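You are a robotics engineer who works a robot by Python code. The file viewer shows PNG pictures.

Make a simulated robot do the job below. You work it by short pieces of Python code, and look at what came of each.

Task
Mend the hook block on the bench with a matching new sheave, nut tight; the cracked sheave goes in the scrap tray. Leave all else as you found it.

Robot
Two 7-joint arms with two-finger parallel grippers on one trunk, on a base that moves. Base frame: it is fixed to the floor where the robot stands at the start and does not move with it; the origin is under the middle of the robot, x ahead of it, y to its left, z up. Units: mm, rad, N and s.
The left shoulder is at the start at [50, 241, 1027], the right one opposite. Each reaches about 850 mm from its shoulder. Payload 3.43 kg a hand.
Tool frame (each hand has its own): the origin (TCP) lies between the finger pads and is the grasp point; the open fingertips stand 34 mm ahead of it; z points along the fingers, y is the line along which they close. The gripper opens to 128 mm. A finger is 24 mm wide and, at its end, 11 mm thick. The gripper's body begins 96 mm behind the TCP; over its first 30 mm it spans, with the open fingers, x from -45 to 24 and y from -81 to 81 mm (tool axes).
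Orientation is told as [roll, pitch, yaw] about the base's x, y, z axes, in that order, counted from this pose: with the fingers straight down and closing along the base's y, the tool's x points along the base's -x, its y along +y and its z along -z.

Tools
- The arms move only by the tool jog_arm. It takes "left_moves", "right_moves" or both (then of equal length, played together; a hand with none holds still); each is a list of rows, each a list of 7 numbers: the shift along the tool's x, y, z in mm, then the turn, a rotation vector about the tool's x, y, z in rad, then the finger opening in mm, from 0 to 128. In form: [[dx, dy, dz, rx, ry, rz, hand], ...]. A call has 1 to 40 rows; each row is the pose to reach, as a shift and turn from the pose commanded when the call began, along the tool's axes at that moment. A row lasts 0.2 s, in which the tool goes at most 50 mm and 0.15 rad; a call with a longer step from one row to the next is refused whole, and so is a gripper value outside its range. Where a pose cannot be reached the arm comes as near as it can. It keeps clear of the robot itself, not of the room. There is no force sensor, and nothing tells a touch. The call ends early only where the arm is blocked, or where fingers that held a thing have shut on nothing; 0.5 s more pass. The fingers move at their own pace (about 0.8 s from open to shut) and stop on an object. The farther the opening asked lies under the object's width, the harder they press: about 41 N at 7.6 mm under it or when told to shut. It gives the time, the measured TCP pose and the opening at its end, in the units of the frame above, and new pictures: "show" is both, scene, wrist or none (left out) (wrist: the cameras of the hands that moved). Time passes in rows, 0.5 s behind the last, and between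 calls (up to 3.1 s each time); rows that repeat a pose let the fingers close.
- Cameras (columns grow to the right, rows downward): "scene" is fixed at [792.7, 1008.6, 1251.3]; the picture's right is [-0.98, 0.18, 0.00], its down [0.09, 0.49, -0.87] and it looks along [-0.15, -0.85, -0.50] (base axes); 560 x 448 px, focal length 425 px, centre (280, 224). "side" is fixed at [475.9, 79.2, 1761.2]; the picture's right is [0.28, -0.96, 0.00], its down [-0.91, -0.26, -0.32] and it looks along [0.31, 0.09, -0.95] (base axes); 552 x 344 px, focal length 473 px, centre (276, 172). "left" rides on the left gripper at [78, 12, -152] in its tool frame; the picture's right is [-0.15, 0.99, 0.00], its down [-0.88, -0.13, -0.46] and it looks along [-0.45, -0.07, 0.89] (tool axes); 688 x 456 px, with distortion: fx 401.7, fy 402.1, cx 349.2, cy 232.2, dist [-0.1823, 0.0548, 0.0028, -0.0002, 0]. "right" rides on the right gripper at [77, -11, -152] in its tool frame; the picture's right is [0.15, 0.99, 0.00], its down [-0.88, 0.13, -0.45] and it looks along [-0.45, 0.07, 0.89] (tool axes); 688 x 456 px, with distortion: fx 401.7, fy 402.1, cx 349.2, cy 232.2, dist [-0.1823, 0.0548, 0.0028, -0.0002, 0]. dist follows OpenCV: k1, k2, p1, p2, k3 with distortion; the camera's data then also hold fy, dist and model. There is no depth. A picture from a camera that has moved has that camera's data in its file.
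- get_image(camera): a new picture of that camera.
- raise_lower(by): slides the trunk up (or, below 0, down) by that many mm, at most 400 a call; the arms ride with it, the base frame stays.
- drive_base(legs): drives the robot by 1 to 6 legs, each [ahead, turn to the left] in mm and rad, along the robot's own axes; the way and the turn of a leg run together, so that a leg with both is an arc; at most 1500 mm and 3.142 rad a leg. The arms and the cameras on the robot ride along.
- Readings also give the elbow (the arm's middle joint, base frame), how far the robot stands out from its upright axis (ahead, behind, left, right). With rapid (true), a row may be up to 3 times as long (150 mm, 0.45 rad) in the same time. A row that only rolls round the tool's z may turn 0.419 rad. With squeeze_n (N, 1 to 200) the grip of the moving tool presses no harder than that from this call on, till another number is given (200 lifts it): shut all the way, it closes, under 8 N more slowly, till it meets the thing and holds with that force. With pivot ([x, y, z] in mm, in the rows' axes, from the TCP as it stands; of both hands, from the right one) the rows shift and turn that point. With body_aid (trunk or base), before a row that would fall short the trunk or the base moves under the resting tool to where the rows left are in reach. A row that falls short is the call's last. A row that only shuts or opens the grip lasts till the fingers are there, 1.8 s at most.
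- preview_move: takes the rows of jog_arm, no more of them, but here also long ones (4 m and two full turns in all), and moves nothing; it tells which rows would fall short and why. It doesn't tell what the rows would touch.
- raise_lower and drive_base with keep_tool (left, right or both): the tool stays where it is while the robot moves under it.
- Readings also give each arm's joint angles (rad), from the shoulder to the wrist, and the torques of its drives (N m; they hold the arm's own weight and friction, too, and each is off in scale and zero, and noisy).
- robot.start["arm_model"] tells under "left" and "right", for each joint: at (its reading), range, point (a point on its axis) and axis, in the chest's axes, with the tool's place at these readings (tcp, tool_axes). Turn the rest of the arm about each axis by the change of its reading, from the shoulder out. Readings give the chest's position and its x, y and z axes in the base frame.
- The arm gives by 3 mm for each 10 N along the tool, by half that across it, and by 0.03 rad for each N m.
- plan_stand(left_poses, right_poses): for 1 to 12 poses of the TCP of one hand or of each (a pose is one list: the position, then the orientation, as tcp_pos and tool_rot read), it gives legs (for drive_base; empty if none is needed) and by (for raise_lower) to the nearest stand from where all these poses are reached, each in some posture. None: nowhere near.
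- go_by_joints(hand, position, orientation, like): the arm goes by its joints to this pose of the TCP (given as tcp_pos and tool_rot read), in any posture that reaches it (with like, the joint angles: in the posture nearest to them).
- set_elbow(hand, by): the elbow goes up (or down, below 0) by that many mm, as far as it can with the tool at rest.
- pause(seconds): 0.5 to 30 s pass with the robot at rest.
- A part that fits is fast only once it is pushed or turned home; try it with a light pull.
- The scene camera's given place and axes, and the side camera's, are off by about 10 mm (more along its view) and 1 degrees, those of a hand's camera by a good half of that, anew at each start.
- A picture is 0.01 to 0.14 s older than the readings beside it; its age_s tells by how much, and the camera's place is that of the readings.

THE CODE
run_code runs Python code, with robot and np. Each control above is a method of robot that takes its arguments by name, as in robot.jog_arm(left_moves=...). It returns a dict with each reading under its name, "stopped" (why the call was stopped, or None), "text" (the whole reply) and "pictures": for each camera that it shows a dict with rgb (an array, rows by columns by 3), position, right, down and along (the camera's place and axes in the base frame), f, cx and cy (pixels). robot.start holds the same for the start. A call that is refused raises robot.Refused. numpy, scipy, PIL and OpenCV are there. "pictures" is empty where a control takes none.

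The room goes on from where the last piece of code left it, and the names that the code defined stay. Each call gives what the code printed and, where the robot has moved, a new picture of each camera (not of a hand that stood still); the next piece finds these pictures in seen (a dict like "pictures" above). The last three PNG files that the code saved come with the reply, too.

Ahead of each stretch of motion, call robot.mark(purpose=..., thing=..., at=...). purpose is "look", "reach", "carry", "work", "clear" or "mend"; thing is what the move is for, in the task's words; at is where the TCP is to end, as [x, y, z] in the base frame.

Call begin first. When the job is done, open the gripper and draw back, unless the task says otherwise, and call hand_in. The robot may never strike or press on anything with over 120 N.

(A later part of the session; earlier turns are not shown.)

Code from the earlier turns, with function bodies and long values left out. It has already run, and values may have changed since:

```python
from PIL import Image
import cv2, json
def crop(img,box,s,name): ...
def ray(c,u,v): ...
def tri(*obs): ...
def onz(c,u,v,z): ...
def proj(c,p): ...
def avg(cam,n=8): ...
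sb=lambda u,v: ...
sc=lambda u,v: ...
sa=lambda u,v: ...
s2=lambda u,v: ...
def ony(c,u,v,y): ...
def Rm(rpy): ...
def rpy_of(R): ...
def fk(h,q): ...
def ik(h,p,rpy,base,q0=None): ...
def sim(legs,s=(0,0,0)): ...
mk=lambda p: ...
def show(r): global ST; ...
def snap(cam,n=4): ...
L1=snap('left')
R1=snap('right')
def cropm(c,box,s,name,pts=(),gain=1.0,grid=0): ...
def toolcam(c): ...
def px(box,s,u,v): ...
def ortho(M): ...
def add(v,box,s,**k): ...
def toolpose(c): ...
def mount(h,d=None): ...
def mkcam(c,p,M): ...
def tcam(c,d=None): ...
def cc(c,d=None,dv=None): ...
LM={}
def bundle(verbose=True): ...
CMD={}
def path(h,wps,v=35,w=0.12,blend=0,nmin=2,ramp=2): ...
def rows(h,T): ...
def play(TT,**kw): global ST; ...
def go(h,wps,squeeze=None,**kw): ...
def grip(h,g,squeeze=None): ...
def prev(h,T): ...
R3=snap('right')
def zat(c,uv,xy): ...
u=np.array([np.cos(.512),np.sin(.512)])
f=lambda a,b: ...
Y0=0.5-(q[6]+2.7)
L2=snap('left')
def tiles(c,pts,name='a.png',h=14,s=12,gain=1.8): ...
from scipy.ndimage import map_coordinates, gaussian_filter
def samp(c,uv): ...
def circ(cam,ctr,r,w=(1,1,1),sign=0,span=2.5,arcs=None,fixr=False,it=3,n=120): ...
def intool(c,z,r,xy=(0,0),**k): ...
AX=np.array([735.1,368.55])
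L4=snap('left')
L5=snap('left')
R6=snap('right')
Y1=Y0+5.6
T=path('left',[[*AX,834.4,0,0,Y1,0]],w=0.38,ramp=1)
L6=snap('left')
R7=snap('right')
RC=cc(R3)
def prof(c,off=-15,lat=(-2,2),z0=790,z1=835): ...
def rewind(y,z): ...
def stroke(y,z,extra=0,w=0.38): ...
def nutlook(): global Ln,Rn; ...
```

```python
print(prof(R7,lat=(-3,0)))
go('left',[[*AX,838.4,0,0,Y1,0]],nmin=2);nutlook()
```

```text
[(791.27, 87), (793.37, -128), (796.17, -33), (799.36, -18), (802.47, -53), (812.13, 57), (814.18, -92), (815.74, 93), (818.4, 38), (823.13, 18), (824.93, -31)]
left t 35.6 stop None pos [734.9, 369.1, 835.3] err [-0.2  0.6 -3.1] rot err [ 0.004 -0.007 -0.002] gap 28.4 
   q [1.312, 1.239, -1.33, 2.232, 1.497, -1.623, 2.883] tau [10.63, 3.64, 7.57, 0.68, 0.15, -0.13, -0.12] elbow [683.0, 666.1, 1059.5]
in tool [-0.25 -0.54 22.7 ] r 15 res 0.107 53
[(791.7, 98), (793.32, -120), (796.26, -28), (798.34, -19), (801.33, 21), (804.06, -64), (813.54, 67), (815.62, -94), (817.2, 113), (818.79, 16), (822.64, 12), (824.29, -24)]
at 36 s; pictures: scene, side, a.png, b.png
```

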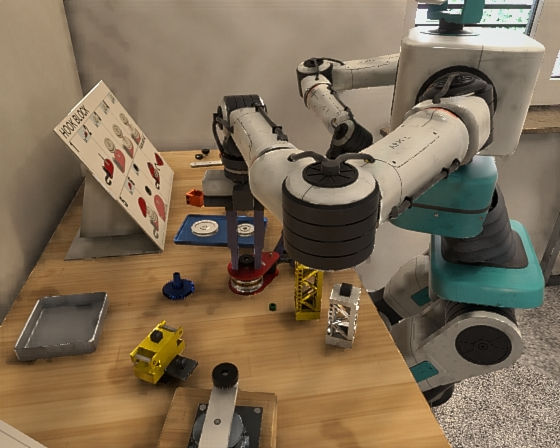

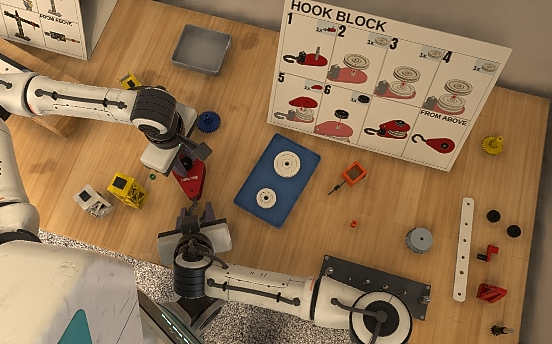

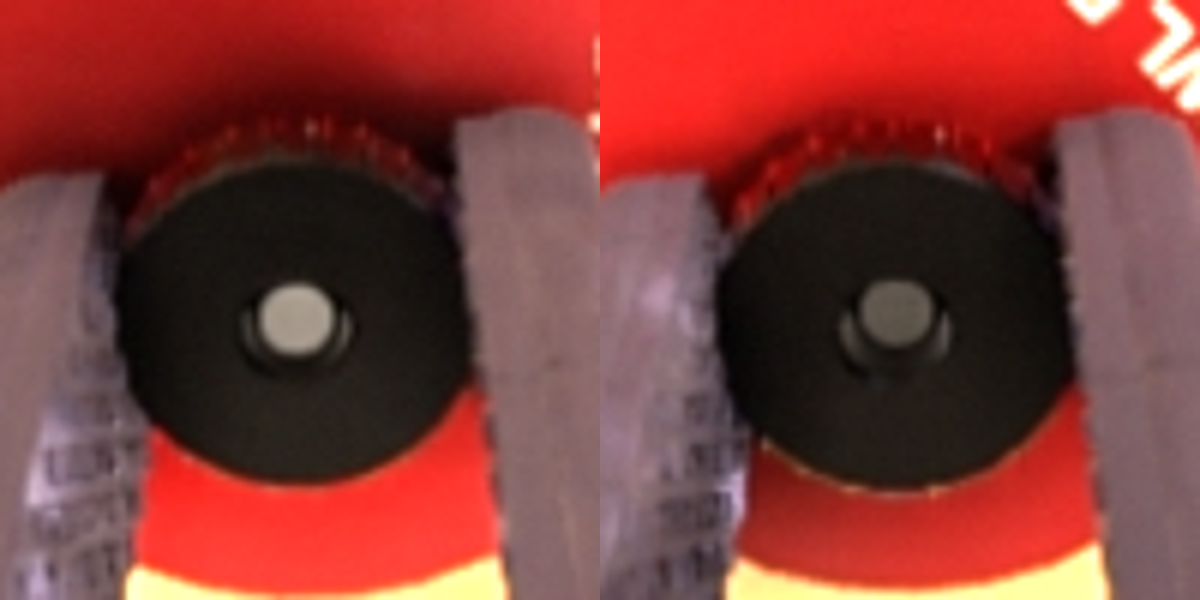

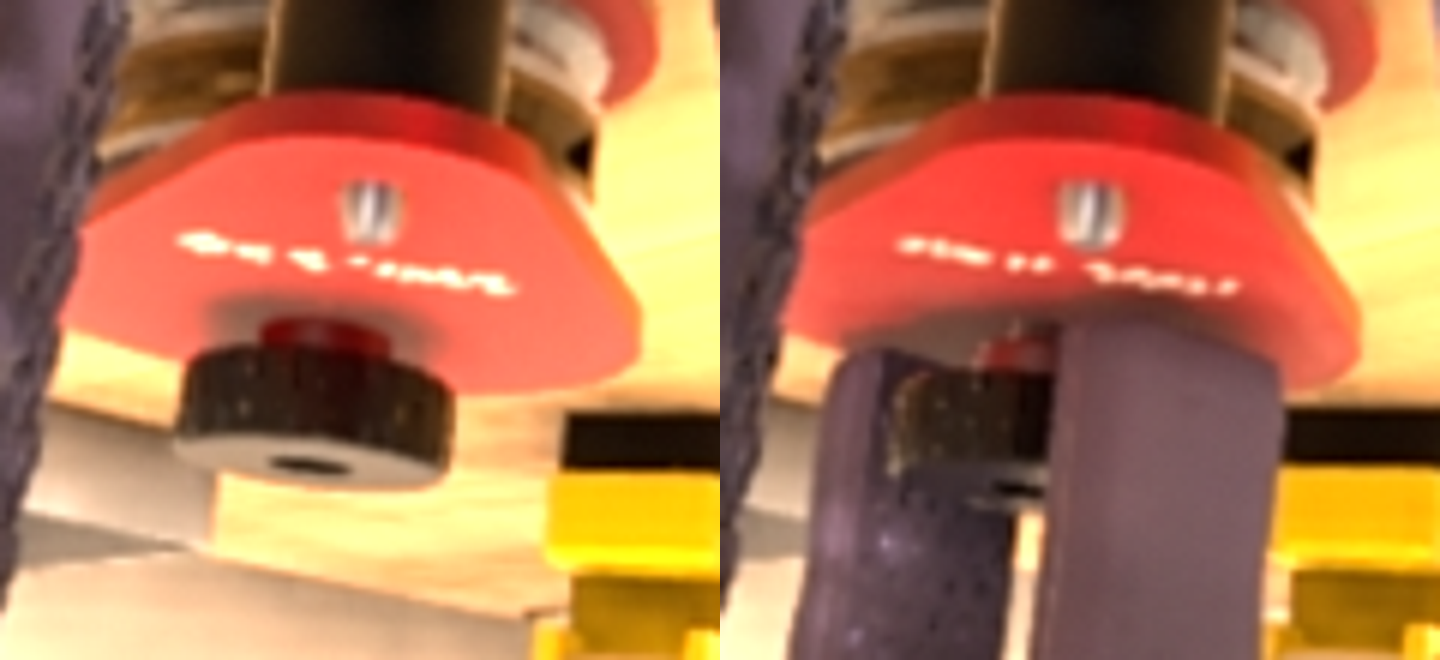

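```python
def rewind(y,z):
    a=CMD['left'].copy();a[2]=z;b=a.copy();b[6]=40
    play({'left':np.array([a,b])})
    go('left',[[*AX,z,0,0,y,40]],w=0.41,ramp=1)
rewind(Y0,835.4);grip('left',0);stroke(Y1,836.6,extra=2.4);nutlook()
```

```text
left t 36.5 stop None pos [734.7, 368.9, 835.1] err [-0.4  0.3 -0.3] rot err [ 0.001 -0.005 -0.003] gap 39.7 
   q [1.309, 1.241, -1.328, 2.232, 1.497, -1.62, 2.883] tau [8.3, 2.19, 5.21, 0.38, 0.01, 0.02, -0.1] elbow [683.0, 666.1, 1059.5]
left t 39.9 stop None pos [735.0, 368.9, 835.4] err [-0.1  0.3  0. ] rot err [ 0.004 -0.003 -0.003] gap 39.7 
   q [1.332, 1.241, -1.358, 2.229, 1.499, -1.609, -2.721] tau [7.86, 2.92, 5.7, 0.58, 0.03, 0.12, -0.03] elbow [679.4, 665.0, 1061.4]
left t 41.1 stop None pos [734.6, 368.8, 835.4] err [-0.5  0.2  0. ] rot err [ 0.004 -0.002  0.003] gap 28.5 
   q [1.33, 1.241, -1.356, 2.231, 1.499, -1.609, -2.714] tau [8.41, 2.33, 5.78, 0.51, -0.05, -0.03, -0.09] elbow [679.4, 665.0, 1061.4]
left t 44.9 stop None pos [735.1, 367.9, 837.0] err [ 0.  -0.7 -2. ] rot err [ 0.005 -0.002  0.001] gap 28.5 
   q [1.307, 1.237, -1.325, 2.227, 1.501, -1.623, 2.883] tau [9.76, 2.14, 7.4, 0.16, 0.16, 0.07, -0.11] elbow [685.8, 663.9, 1060.6]
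in tool [ 0.12 -0.49 22.7 ] r 15 res 0.061 53
[(791.72, 102), (793.35, -119), (796.42, -22), (798.69, -30), (802.16, 38), (805.23, -72), (814.63, 47), (816.68, -72), (818.29, 99), (822.22, 13), (823.03, 14), (824.88, -23), (833.16, 15)]
at 45 s; pictures: scene, side, a.png, b.png
```

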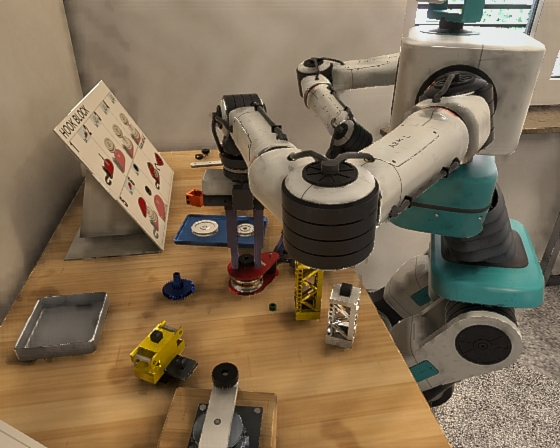

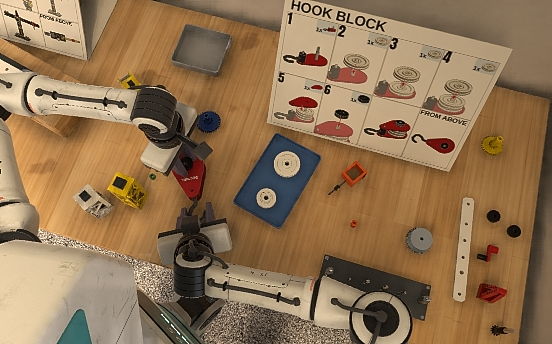

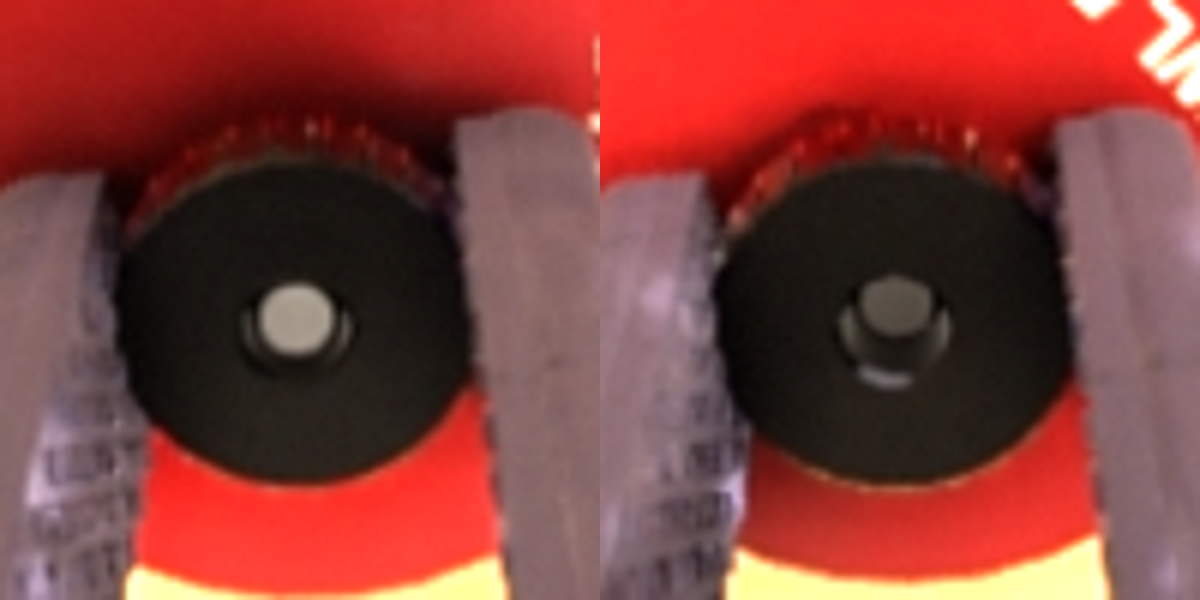

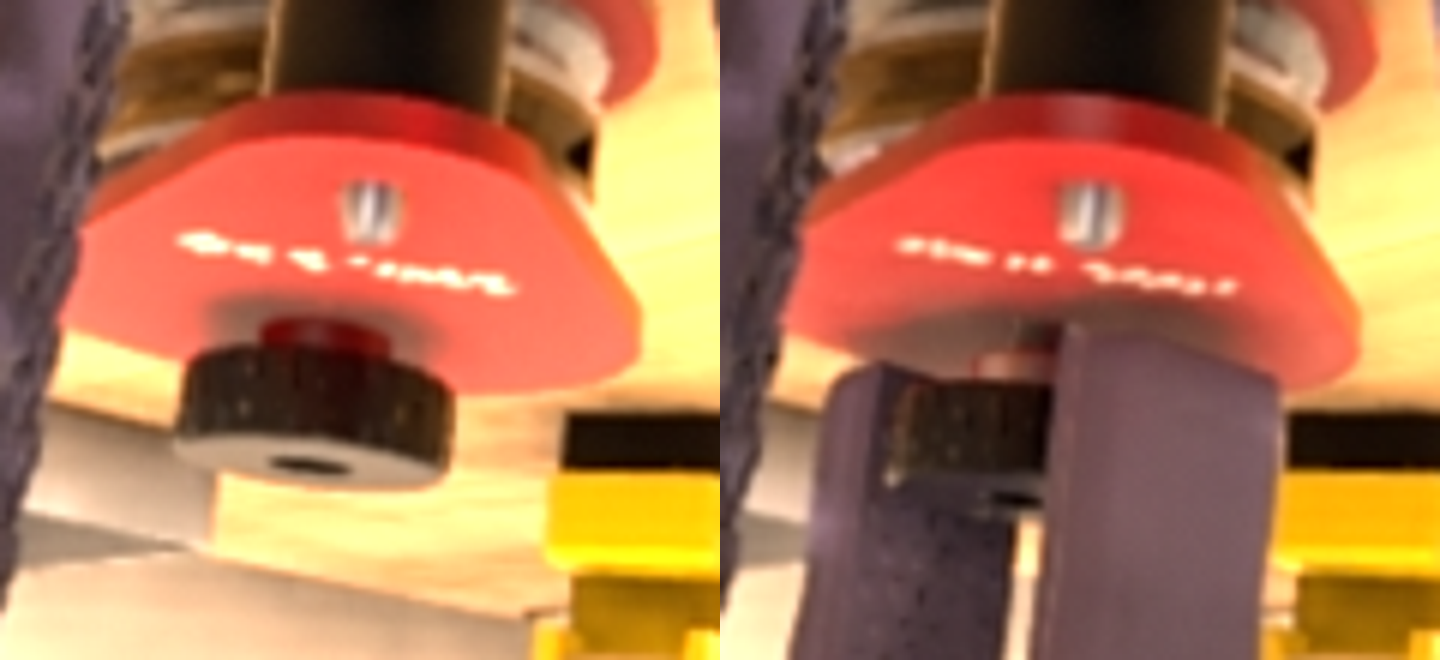

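```python
rewind(Y0,836.5);grip('left',0);stroke(Y1,837.7,extra=2.4);nutlook()
```

```text
left t 45.8 stop None pos [734.8, 368.3, 836.3] err [-0.3 -0.2 -0.2] rot err [ 0.005  0.002 -0.002] gap 39.6 
   q [1.304, 1.237, -1.325, 2.227, 1.499, -1.621, 2.883] tau [8.76, 2.59, 5.79, 0.74, 0.05, -0.06, -0.05] elbow [681.9, 664.5, 1057.7]
left t 49.2 stop None pos [735.0, 368.2, 837.8] err [-0.1 -0.4  1.3] rot err [-0.002  0.001 -0.001] gap 39.6 
   q [1.335, 1.244, -1.356, 2.231, 1.506, -1.609, -2.719] tau [8.53, 2.0, 5.59, 0.1, -0.01, -0.04, -0.01] elbow [681.0, 664.0, 1060.5]
left t 50.4 stop None pos [734.9, 368.2, 837.7] err [-0.2 -0.4  1.2] rot err [-0.     0.002  0.001] gap 28.9 
   q [1.335, 1.243, -1.356, 2.229, 1.506, -1.609, -2.719] tau [8.51, 2.12, 5.75, 0.65, -0.12, 0.0, -0.06] elbow [682.1, 664.6, 1063.9]
left t 54.0 stop None pos [735.2, 369.7, 838.1] err [ 0.1  1.1 -2. ] rot err [-0.002  0.002 -0.   ] gap 28.9 
   q [1.292, 1.241, -1.3, 2.231, 1.503, -1.63, 2.883] tau [8.49, 2.67, 6.52, 1.09, 0.4, 0.4, -0.01] elbow [682.1, 665.3, 1058.2]
in tool [ 0.39 -0.39 22.7 ] r 15 res 0.053 53
[(791.3, 76), (793.4, -112), (796.29, -26), (798.55, 19), (800.16, -16), (802.26, -13), (806.03, -86), (815.59, 79), (817.4, -88), (818.97, 106), (822.27, 21), (824.87, -39), (831.65, 13)]
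at 54 s; pictures: scene, side, a.png, b.png
```

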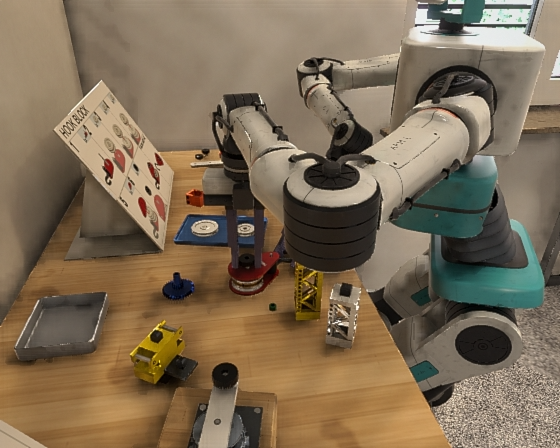

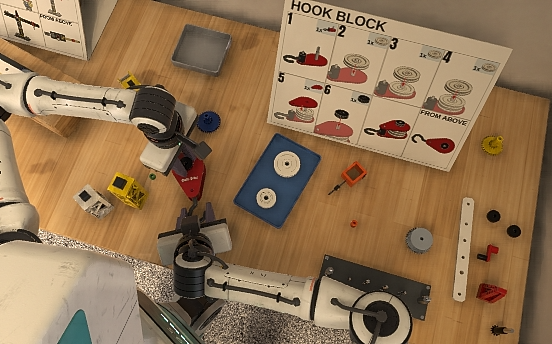

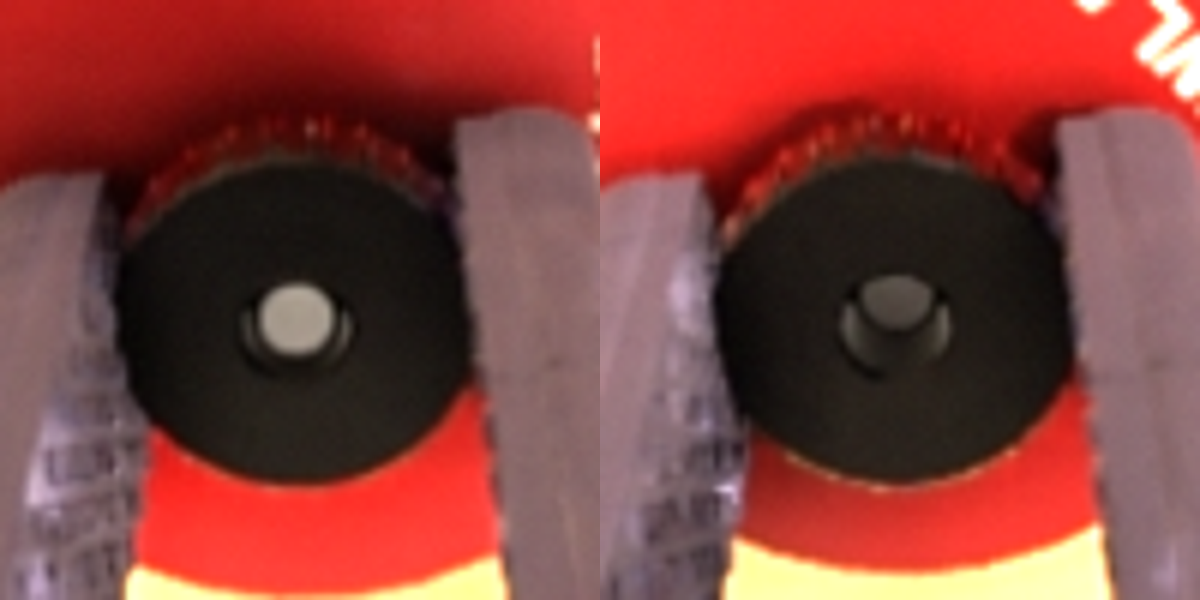

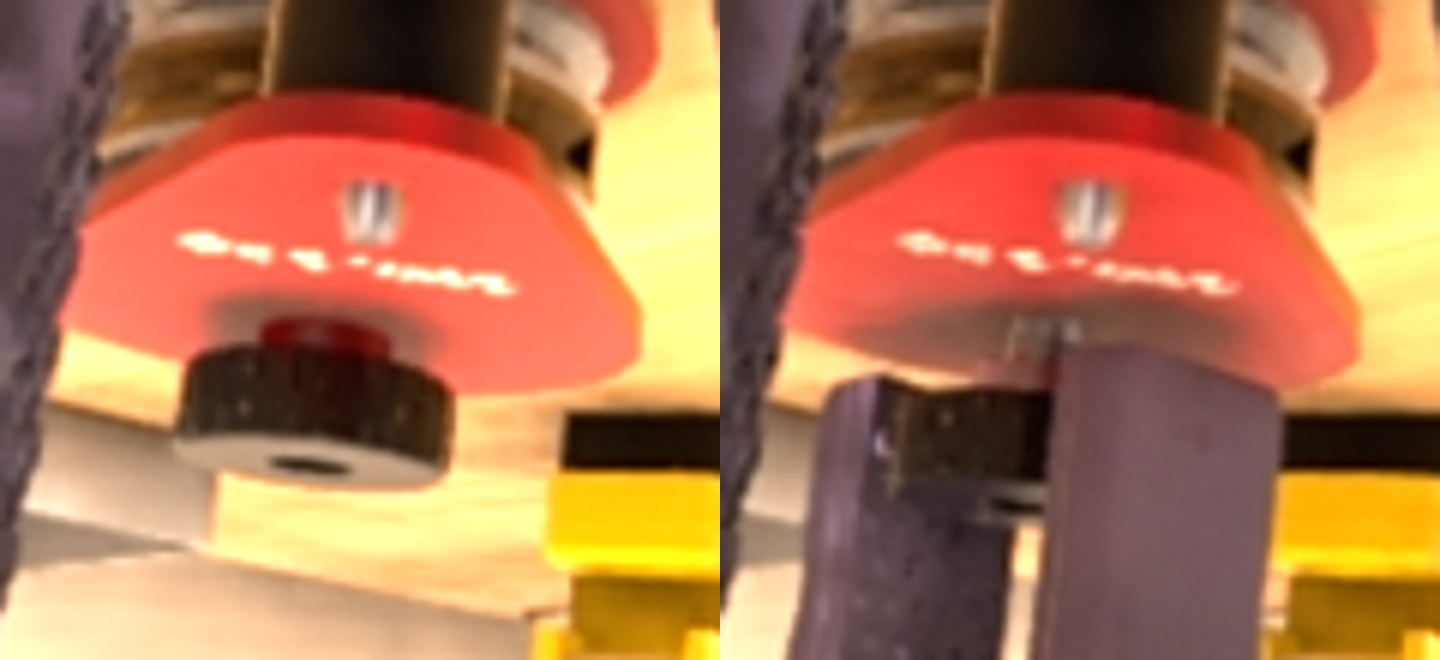

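```python
go('left',[[*AX,842.1,0,0,Y1,0]],nmin=2);nutlook()
```

```text
left t 54.7 stop None pos [736.0, 369.4, 839.6] err [ 0.9  0.8 -2.5] rot err [-0.    -0.003  0.   ] gap 28.9 
   q [1.295, 1.241, -1.299, 2.234, 1.503, -1.634, 2.887] tau [10.1, 2.6, 6.92, 0.64, 0.32, 0.01, -0.12] elbow [680.8, 665.2, 1060.0]
in tool [ 0.34 -0.41 22.7 ] r 15 res 0.099 53
[(791.84, 92), (793.95, -113), (797.56, -18), (804.0, 17), (806.67, -79), (816.26, 67), (818.08, -77), (819.7, 87), (822.97, 19), (824.64, -22), (832.73, 12)]
at 55 s; pictures: scene, side, a.png, b.png
```

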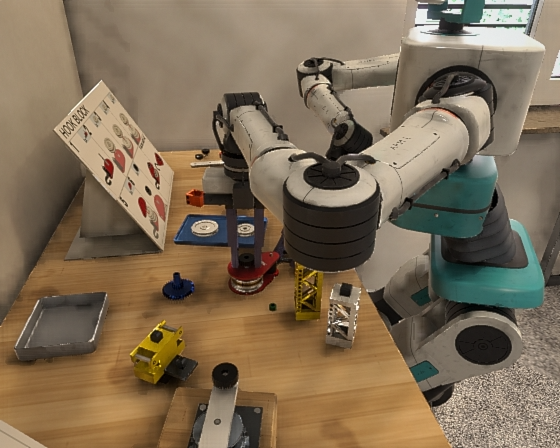

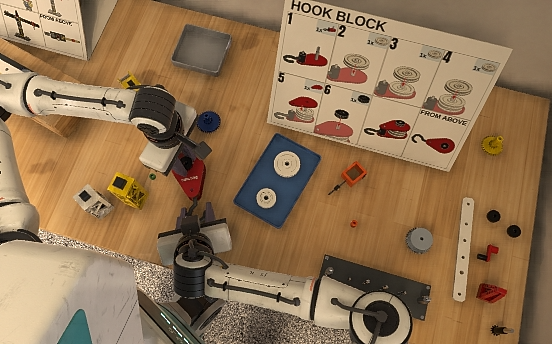

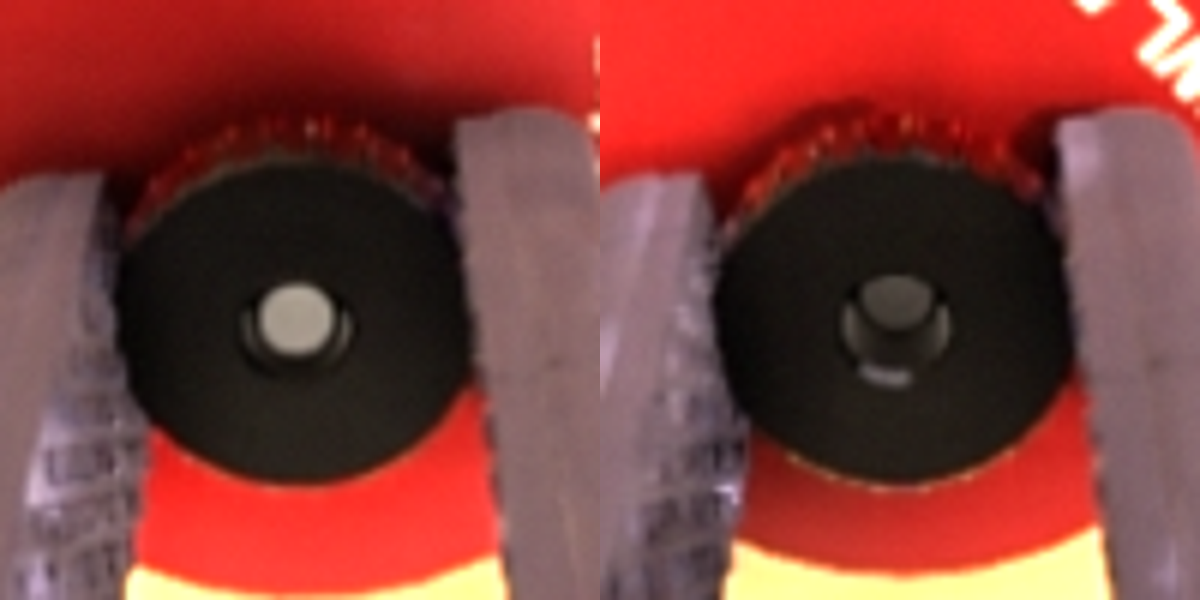

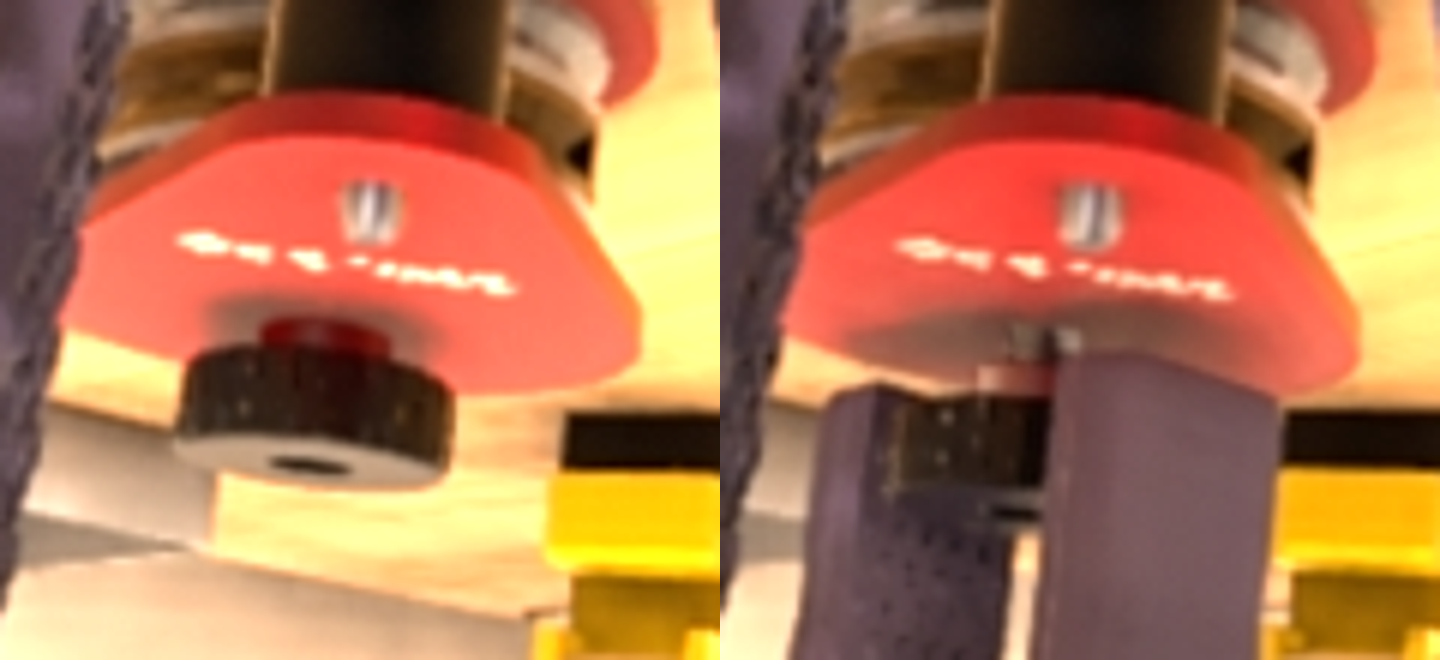

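```python
def nuth(c):
    p=prof(c,lat=(-3,0));t=[z for z,g in p if z<795.5 and g<-70][0]-793.37
    b=[z for z,g in p if 800<z<816 and g<-45][0]-801.35
    return b-t,t
NS=4;print(nuth(Ln))
for k in range(2):
    z=833+1.114*NS
    rewind(Y0,z);grip('left',0);stroke(Y1,z+1.15,extra=3.2);nutlook();NS+=1
    h,t=nuth(Rn);print('STROKE',NS,'nut',h,'expected',1.114*NS,'block',t)
    if abs(h-1.114*NS)>0.7: break
```

```text
Traceback (most recent call last):
  File "code26", line 6, in <module>
    NS=4;print(nuth(Ln))
               ~~~~^^^^
  File "code26", line 3, in nuth
    p=prof(c,lat=(-3,0));t=[z for z,g in p if z<795.5 and g<-70][0]-793.37
                           ~~~~~~~~~~~~~~~~~~~~~~~~~~~~~~~~~~~~~^^^
IndexError: list index out of range
at 55 s; pictures: none, as the robot has not moved
```

```python
NS=4;print(nuth(Rn))
for k in range(2):
    z=833+1.114*NS
    rewind(Y0,z);grip('left',0);stroke(Y1,z+1.15,extra=3.2);NS+=1;nutlook()
    h,t=nuth(Rn);print('STROKE',NS,'nut',h,'expected',1.114*NS,'block',t)
    if abs(h-1.114*NS)>0.7: break
```

```text
(4.739999999999895, 0.5800000000000409)
left t 55.6 stop None pos [736.2, 367.9, 838.2] err [ 1.1 -0.7  0.7] rot err [-0.    -0.001 -0.   ] gap 39.7 
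   q [1.29, 1.239, -1.3, 2.231, 1.499, -1.628, 2.883] tau [8.02, 2.84, 5.76, 0.86, -0.06, 0.09, -0.02] elbow [680.8, 665.2, 1060.0]
left t 59.2 stop None pos [735.0, 368.4, 837.1] err [-0.1 -0.2 -0.4] rot err [-0.001  0.    -0.   ] gap 39.7 
   q [1.351, 1.248, -1.377, 2.231, 1.508, -1.599, -2.719] tau [8.49, 1.62, 5.74, 0.21, 0.02, 0.01, -0.08] elbow [684.0, 664.8, 1065.5]
left t 60.1 stop None pos [735.3, 368.3, 837.2] err [ 0.2 -0.2 -0.3] rot err [-0.001  0.    -0.002] gap 28.8 
   q [1.351, 1.246, -1.377, 2.229, 1.508, -1.6, -2.719] tau [8.28, 2.36, 5.67, 0.41, 0.03, 0.05, -0.1] elbow [684.0, 664.8, 1065.5]
left t 63.9 stop None pos [735.4, 368.4, 841.8] err [ 0.3 -0.2 -0. ] rot err [ 0.002 -0.004  0.003] gap 28.8 
   q [1.3, 1.237, -1.297, 2.231, 1.508, -1.641, 2.889] tau [7.96, 3.31, 5.69, 0.39, -0.03, 0.15, -0.03] elbow [682.9, 663.1, 1056.5]
in tool [-0.19 -0.48 22.7 ] r 15 res 0.097 54
[(791.3, 77), (793.36, -107), (796.28, -27), (804.13, -32), (806.53, 24), (807.62, -19), (810.28, -79), (819.87, 84), (821.5, -86), (822.98, 92), (825.04, 29)]
STROKE 5 nut 8.93999999999994 expected 5.57 block -0.009999999999990905
at 64 s; pictures: scene, side, a.png, b.png
```

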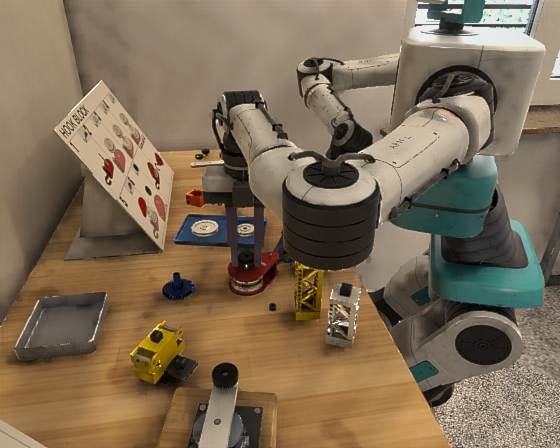

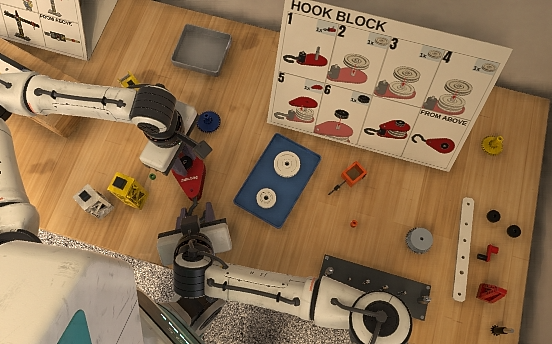

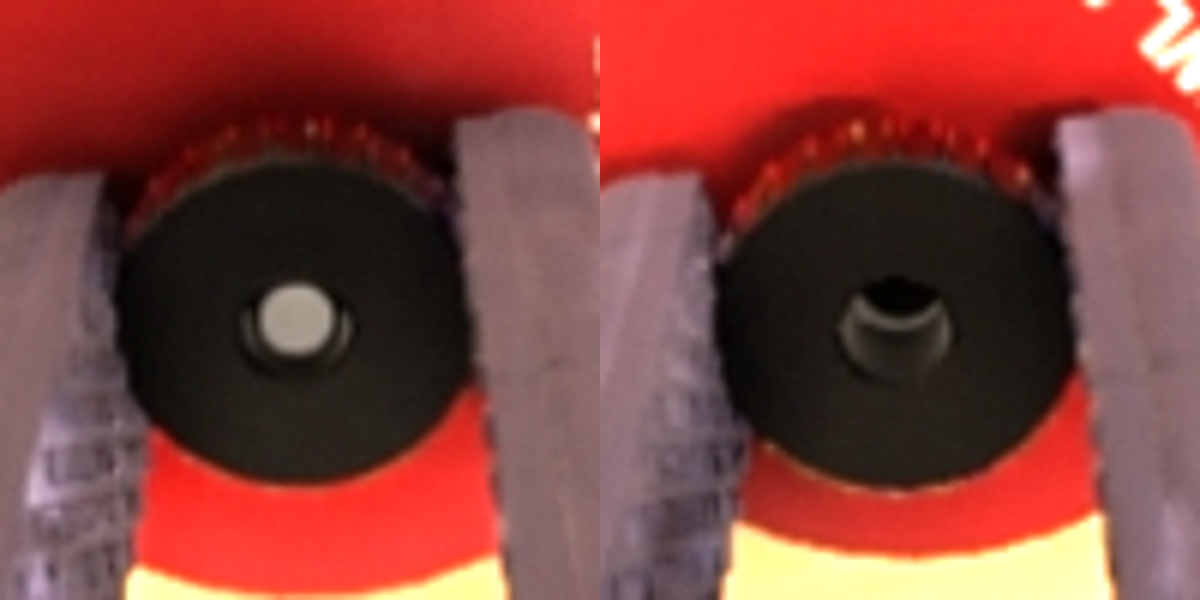

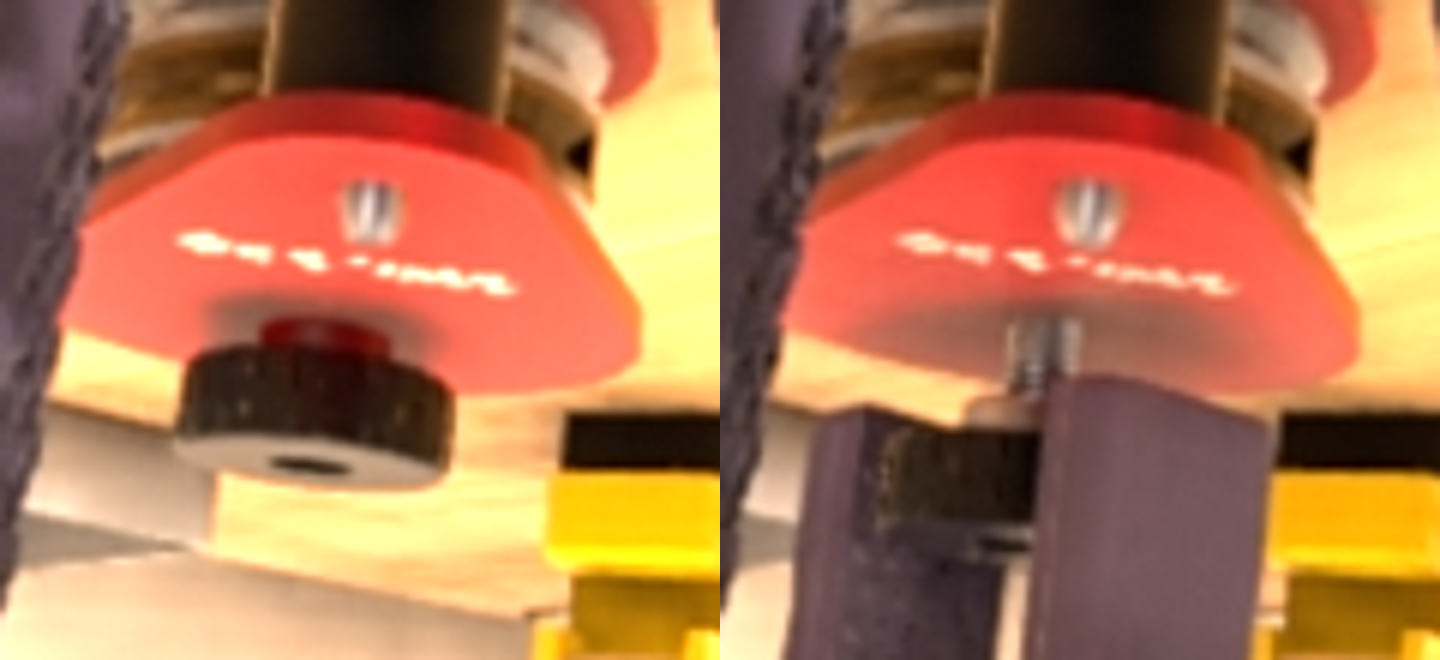

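```python
def orthomap(c,x0,x1,y0,y1,z,s=3,gain=1.5):
    X,Yy=np.meshgrid(np.arange(x1,x0,-1/s),np.arange(y1,y0,-1/s),indexing='ij')
    uv=proj(c,np.c_[X.ravel(),Yy.ravel(),np.full(X.size,z)]).reshape(*X.shape,2).astype(np.float32)
    im=np.clip(cv2.remap(c['rgb'].astype(np.float32),uv[...,0],uv[...,1],cv2.INTER_CUBIC)*gain,0,255).astype(np.uint8)
    to=lambda x,y:(int((y1-y)*s),int((x1-x)*s))
    for x in range(x0,x1+1,50): cv2.line(im,to(x,y0),to(x,y1),(255,255,255),1);cv2.putText(im,str(x),to(x+1,y1),0,.5,(0,255,0),1)
    for y in range(y0,y1+1,50): cv2.line(im,to(x0,y),to(x1,y),(255,255,255),1);cv2.putText(im,str(y),to(x1-6,y),0,.5,(0,255,0),1)
    return im,to
im,to=orthomap(cc(L1),550,1000,150,650,757.3,2.5);Image.fromarray(im).save('a.png')
# bench height from wood grain seen in two left pictures
def benchz(a,b,box):
    out=[]
    for z in np.arange(753,762,.5):
        X,Yy=np.meshgrid(np.arange(*box[:2],.5),np.arange(*box[2:],.5),indexing='ij');Pt=np.c_[X.ravel(),Yy.ravel(),np.full(X.size,z)]
        I=[samp(c,proj(c,Pt)).sum(1).reshape(X.shape) for c in(a,b)];I=[gaussian_filter(i,1.5)-gaussian_filter(i,8) for i in I]
        out.append((float(z),round(np.corrcoef(I[0].ravel(),I[1].ravel())[0,1],3)))
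    return max(out,key=lambda t:t[1])
print(benchz(cc(L1),cc(L2),(770,830,410,490)),benchz(cc(L1),cc(R1),(790,830,280,320)),benchz(cc(L2),cc(R1),(760,830,270,320)))
```

```text
(758.0, np.float64(0.409)) (757.0, np.float64(0.402)) (757.5, np.float64(0.926))
at 64 s; pictures: a.png
```

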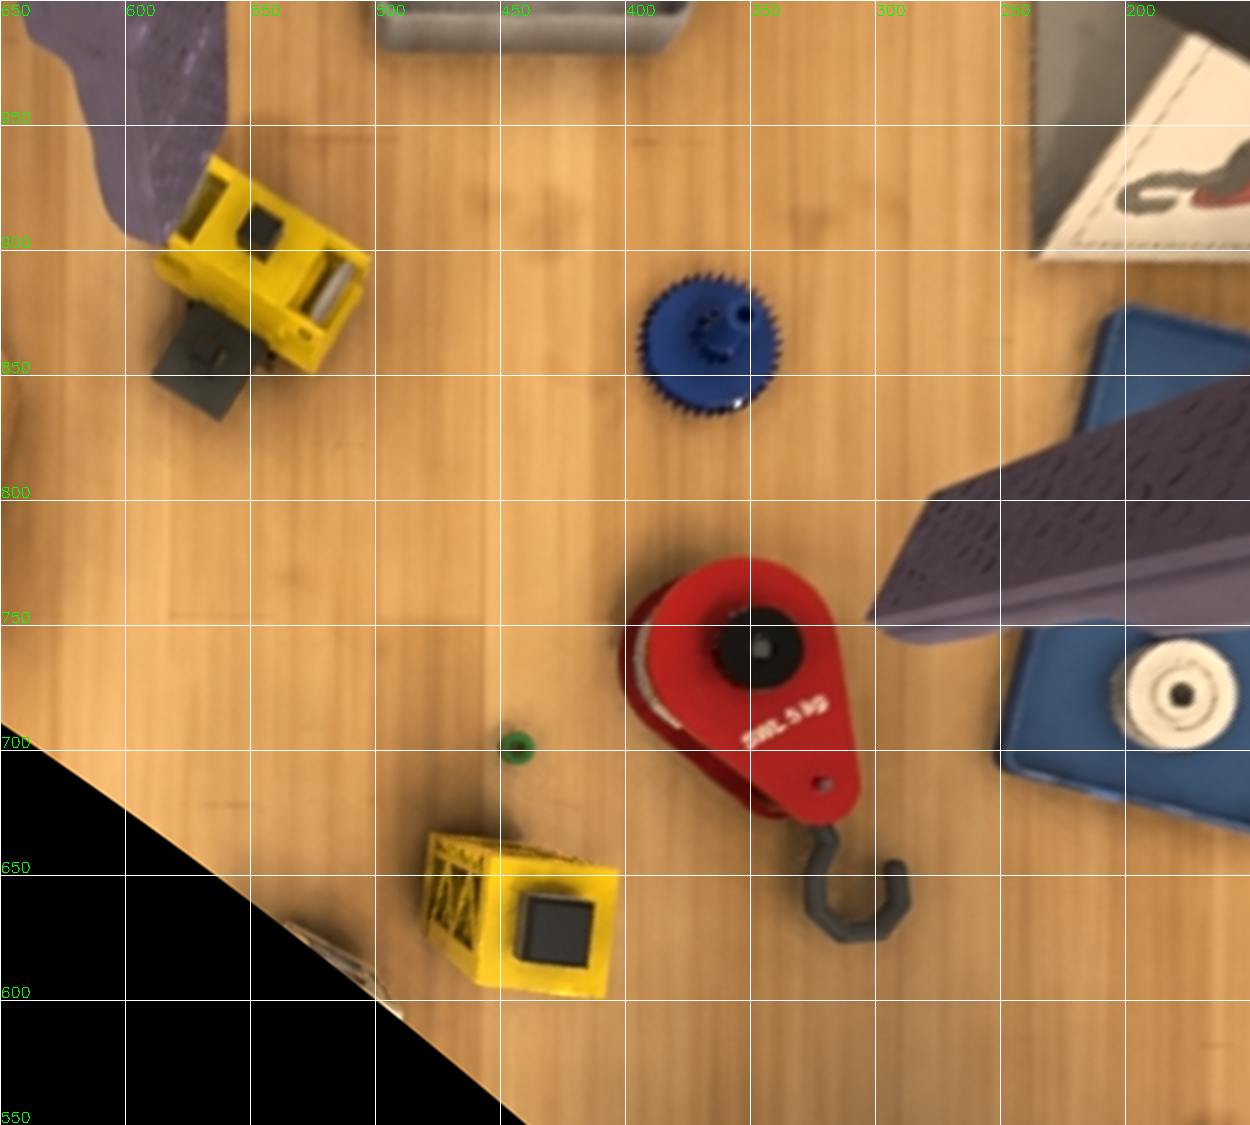

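```python
NP=np.array([800.,420.])
robot.mark(purpose='carry',thing='nut',at=[800,420,794])
go('left',[[*AX,866,0,0,Y1,0],[*NP,860,0,0,Y1,0],[*NP,794.2,0,0,Y1,0]],v=20,blend=[14,30],ramp=3)
L7=snap('left');R8=snap('right')
a=intool(L7,22.7,15,w=(1,0,0),sign=-1,arcs=[(100,260)],fixr=True)
cropm(R8,(270,220,420,370),8,'a.png',gain=1.5)
```

```text
left t 66.5 stop None pos [800.1, 419.4, 794.5] err [ 0.1 -0.6  0.3] rot err [ 0.002 -0.004  0.002] gap 28.8 
   q [1.223, 1.33, -1.37, 2.012, 1.435, -1.484, 2.587] tau [7.95, 4.29, 6.32, 1.28, -0.02, 0.13, -0.08] elbow [662.4, 685.1, 1059.5]
in tool [-0.38 -0.48 22.7 ] r 15 res 0.064 52
at 66 s; pictures: scene, left, side, a.png
```

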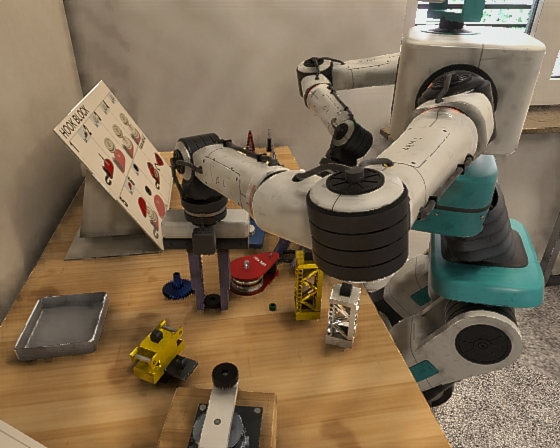

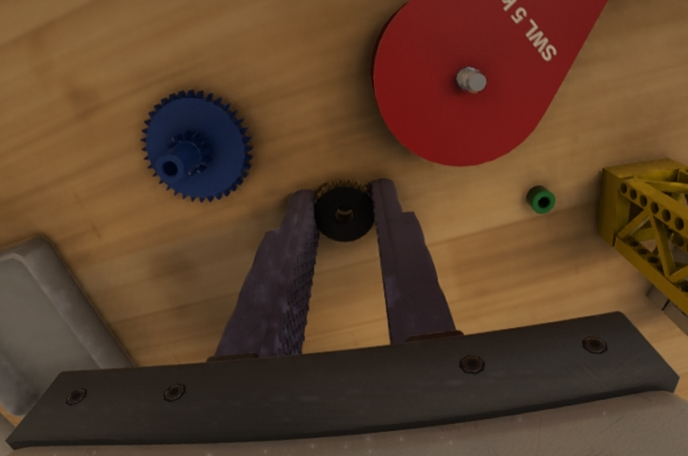

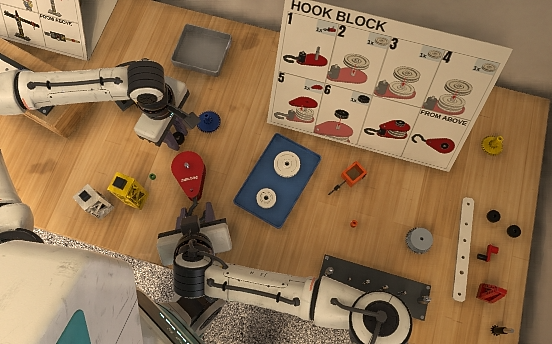

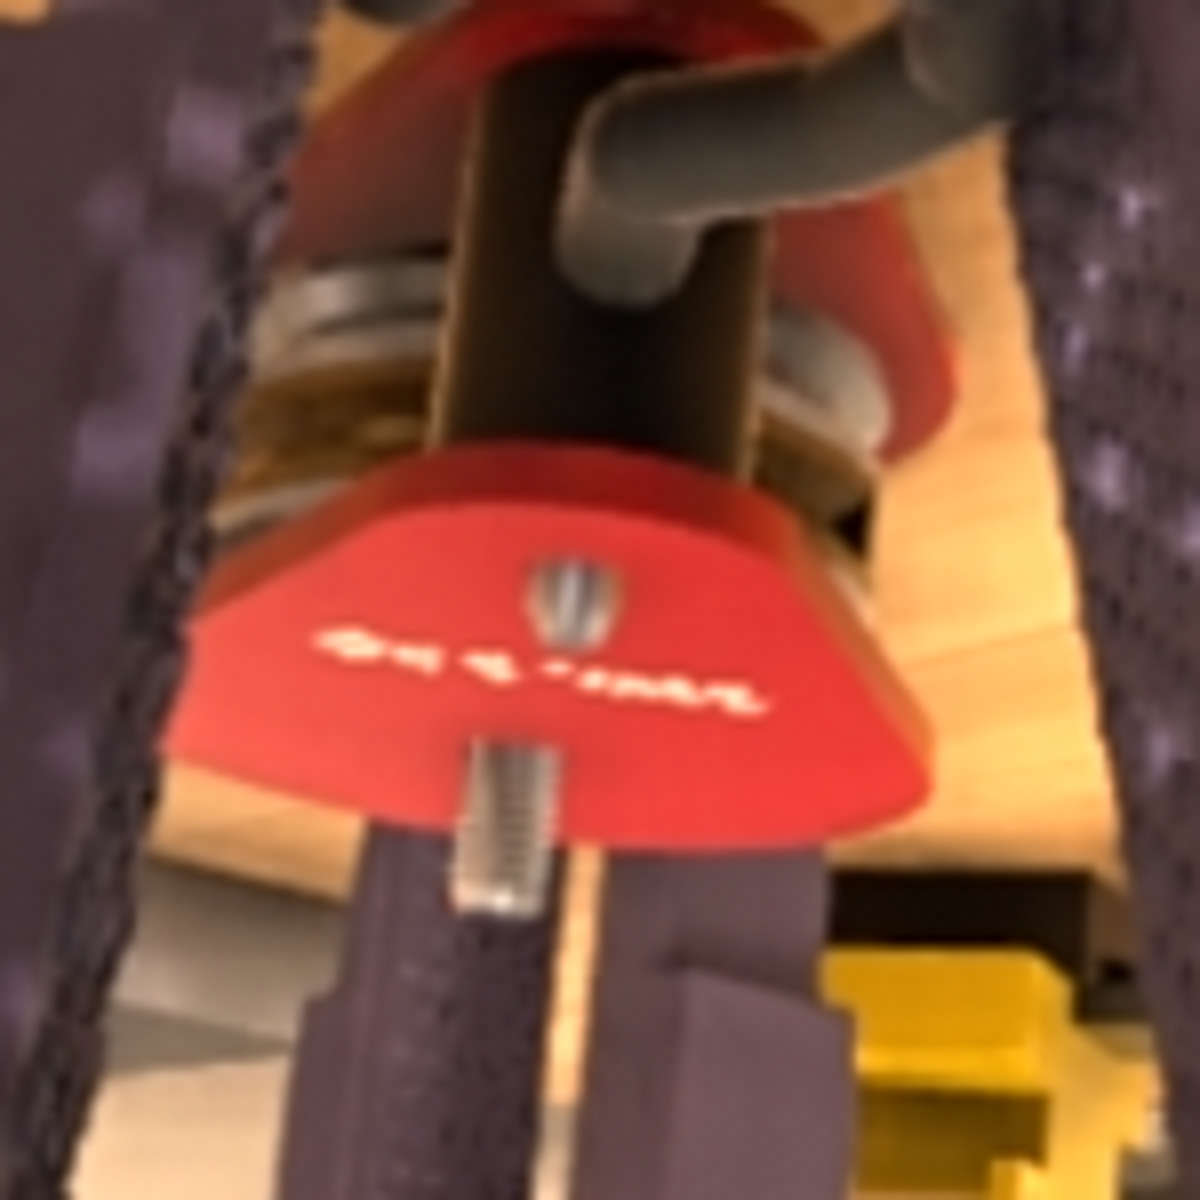

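```python
robot.mark(purpose='clear',thing='nut',at=[800,420,794])
grip('left',42)
L8=snap('left');a=intool(L8,22.7,15,w=(1,0,0),sign=-1,arcs=[(90,270)],fixr=True)
YB=0.512
robot.mark(purpose='reach',thing='top cheek of the hook block',at=[735,369,826])
go('left',[[*NP,862,0,0,Y1-0.15,50],[*AX,862,0,0,YB,86],[*AX,826,0,0,YB,86]],v=25,blend=[25,22])
L9=snap('left');R9=snap('right')
a=intool(L9,30.2,36,w=(1,-1,-1),sign=1,arcs=[(110,250)]);b=intool(L9,16.4,3,sign=1,span=2);p=intool(L9,25.5,2,xy=(56,0),sign=1,w=(0,1,1),span=1.5)
cropm(L9,(220,60,480,320),5,'a.png',np.vstack([a[3],b[3][::10],p[3][::10]]),1.5)
```

```text
left t 67.2 stop None pos [800.0, 419.5, 794.4] err [ 0.  -0.5  0.2] rot err [ 0.002 -0.004  0.002] gap 41.7 
   q [1.223, 1.332, -1.368, 2.012, 1.435, -1.484, 2.587] tau [8.45, 4.03, 6.04, 0.78, 0.06, 0.03, -0.07] elbow [662.9, 684.0, 1059.7]
in tool [-0.28 -0.62 22.7 ] r 15 res 0.05 60
left t 70.2 stop None pos [734.5, 368.8, 826.4] err [-0.6  0.2  0.4] rot err [ 0.003 -0.003  0.001] gap 84.9 
   q [1.244, 1.232, -1.295, 2.225, 1.463, -1.611, 1.974] tau [7.95, 2.77, 5.59, 0.58, 0.04, 0.09, -0.08] elbow [680.2, 662.2, 1053.7]
in tool [-0.17 -0.17 30.2 ] r 34.91 res 0.052 47
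in tool [ 0.21  0.16 16.4 ] r 3.69 res 0.2 120
in tool [55.08 -0.54 25.5 ] r 1.92 res 0.044 120
at 70 s; pictures: scene, left, side, a.png
```

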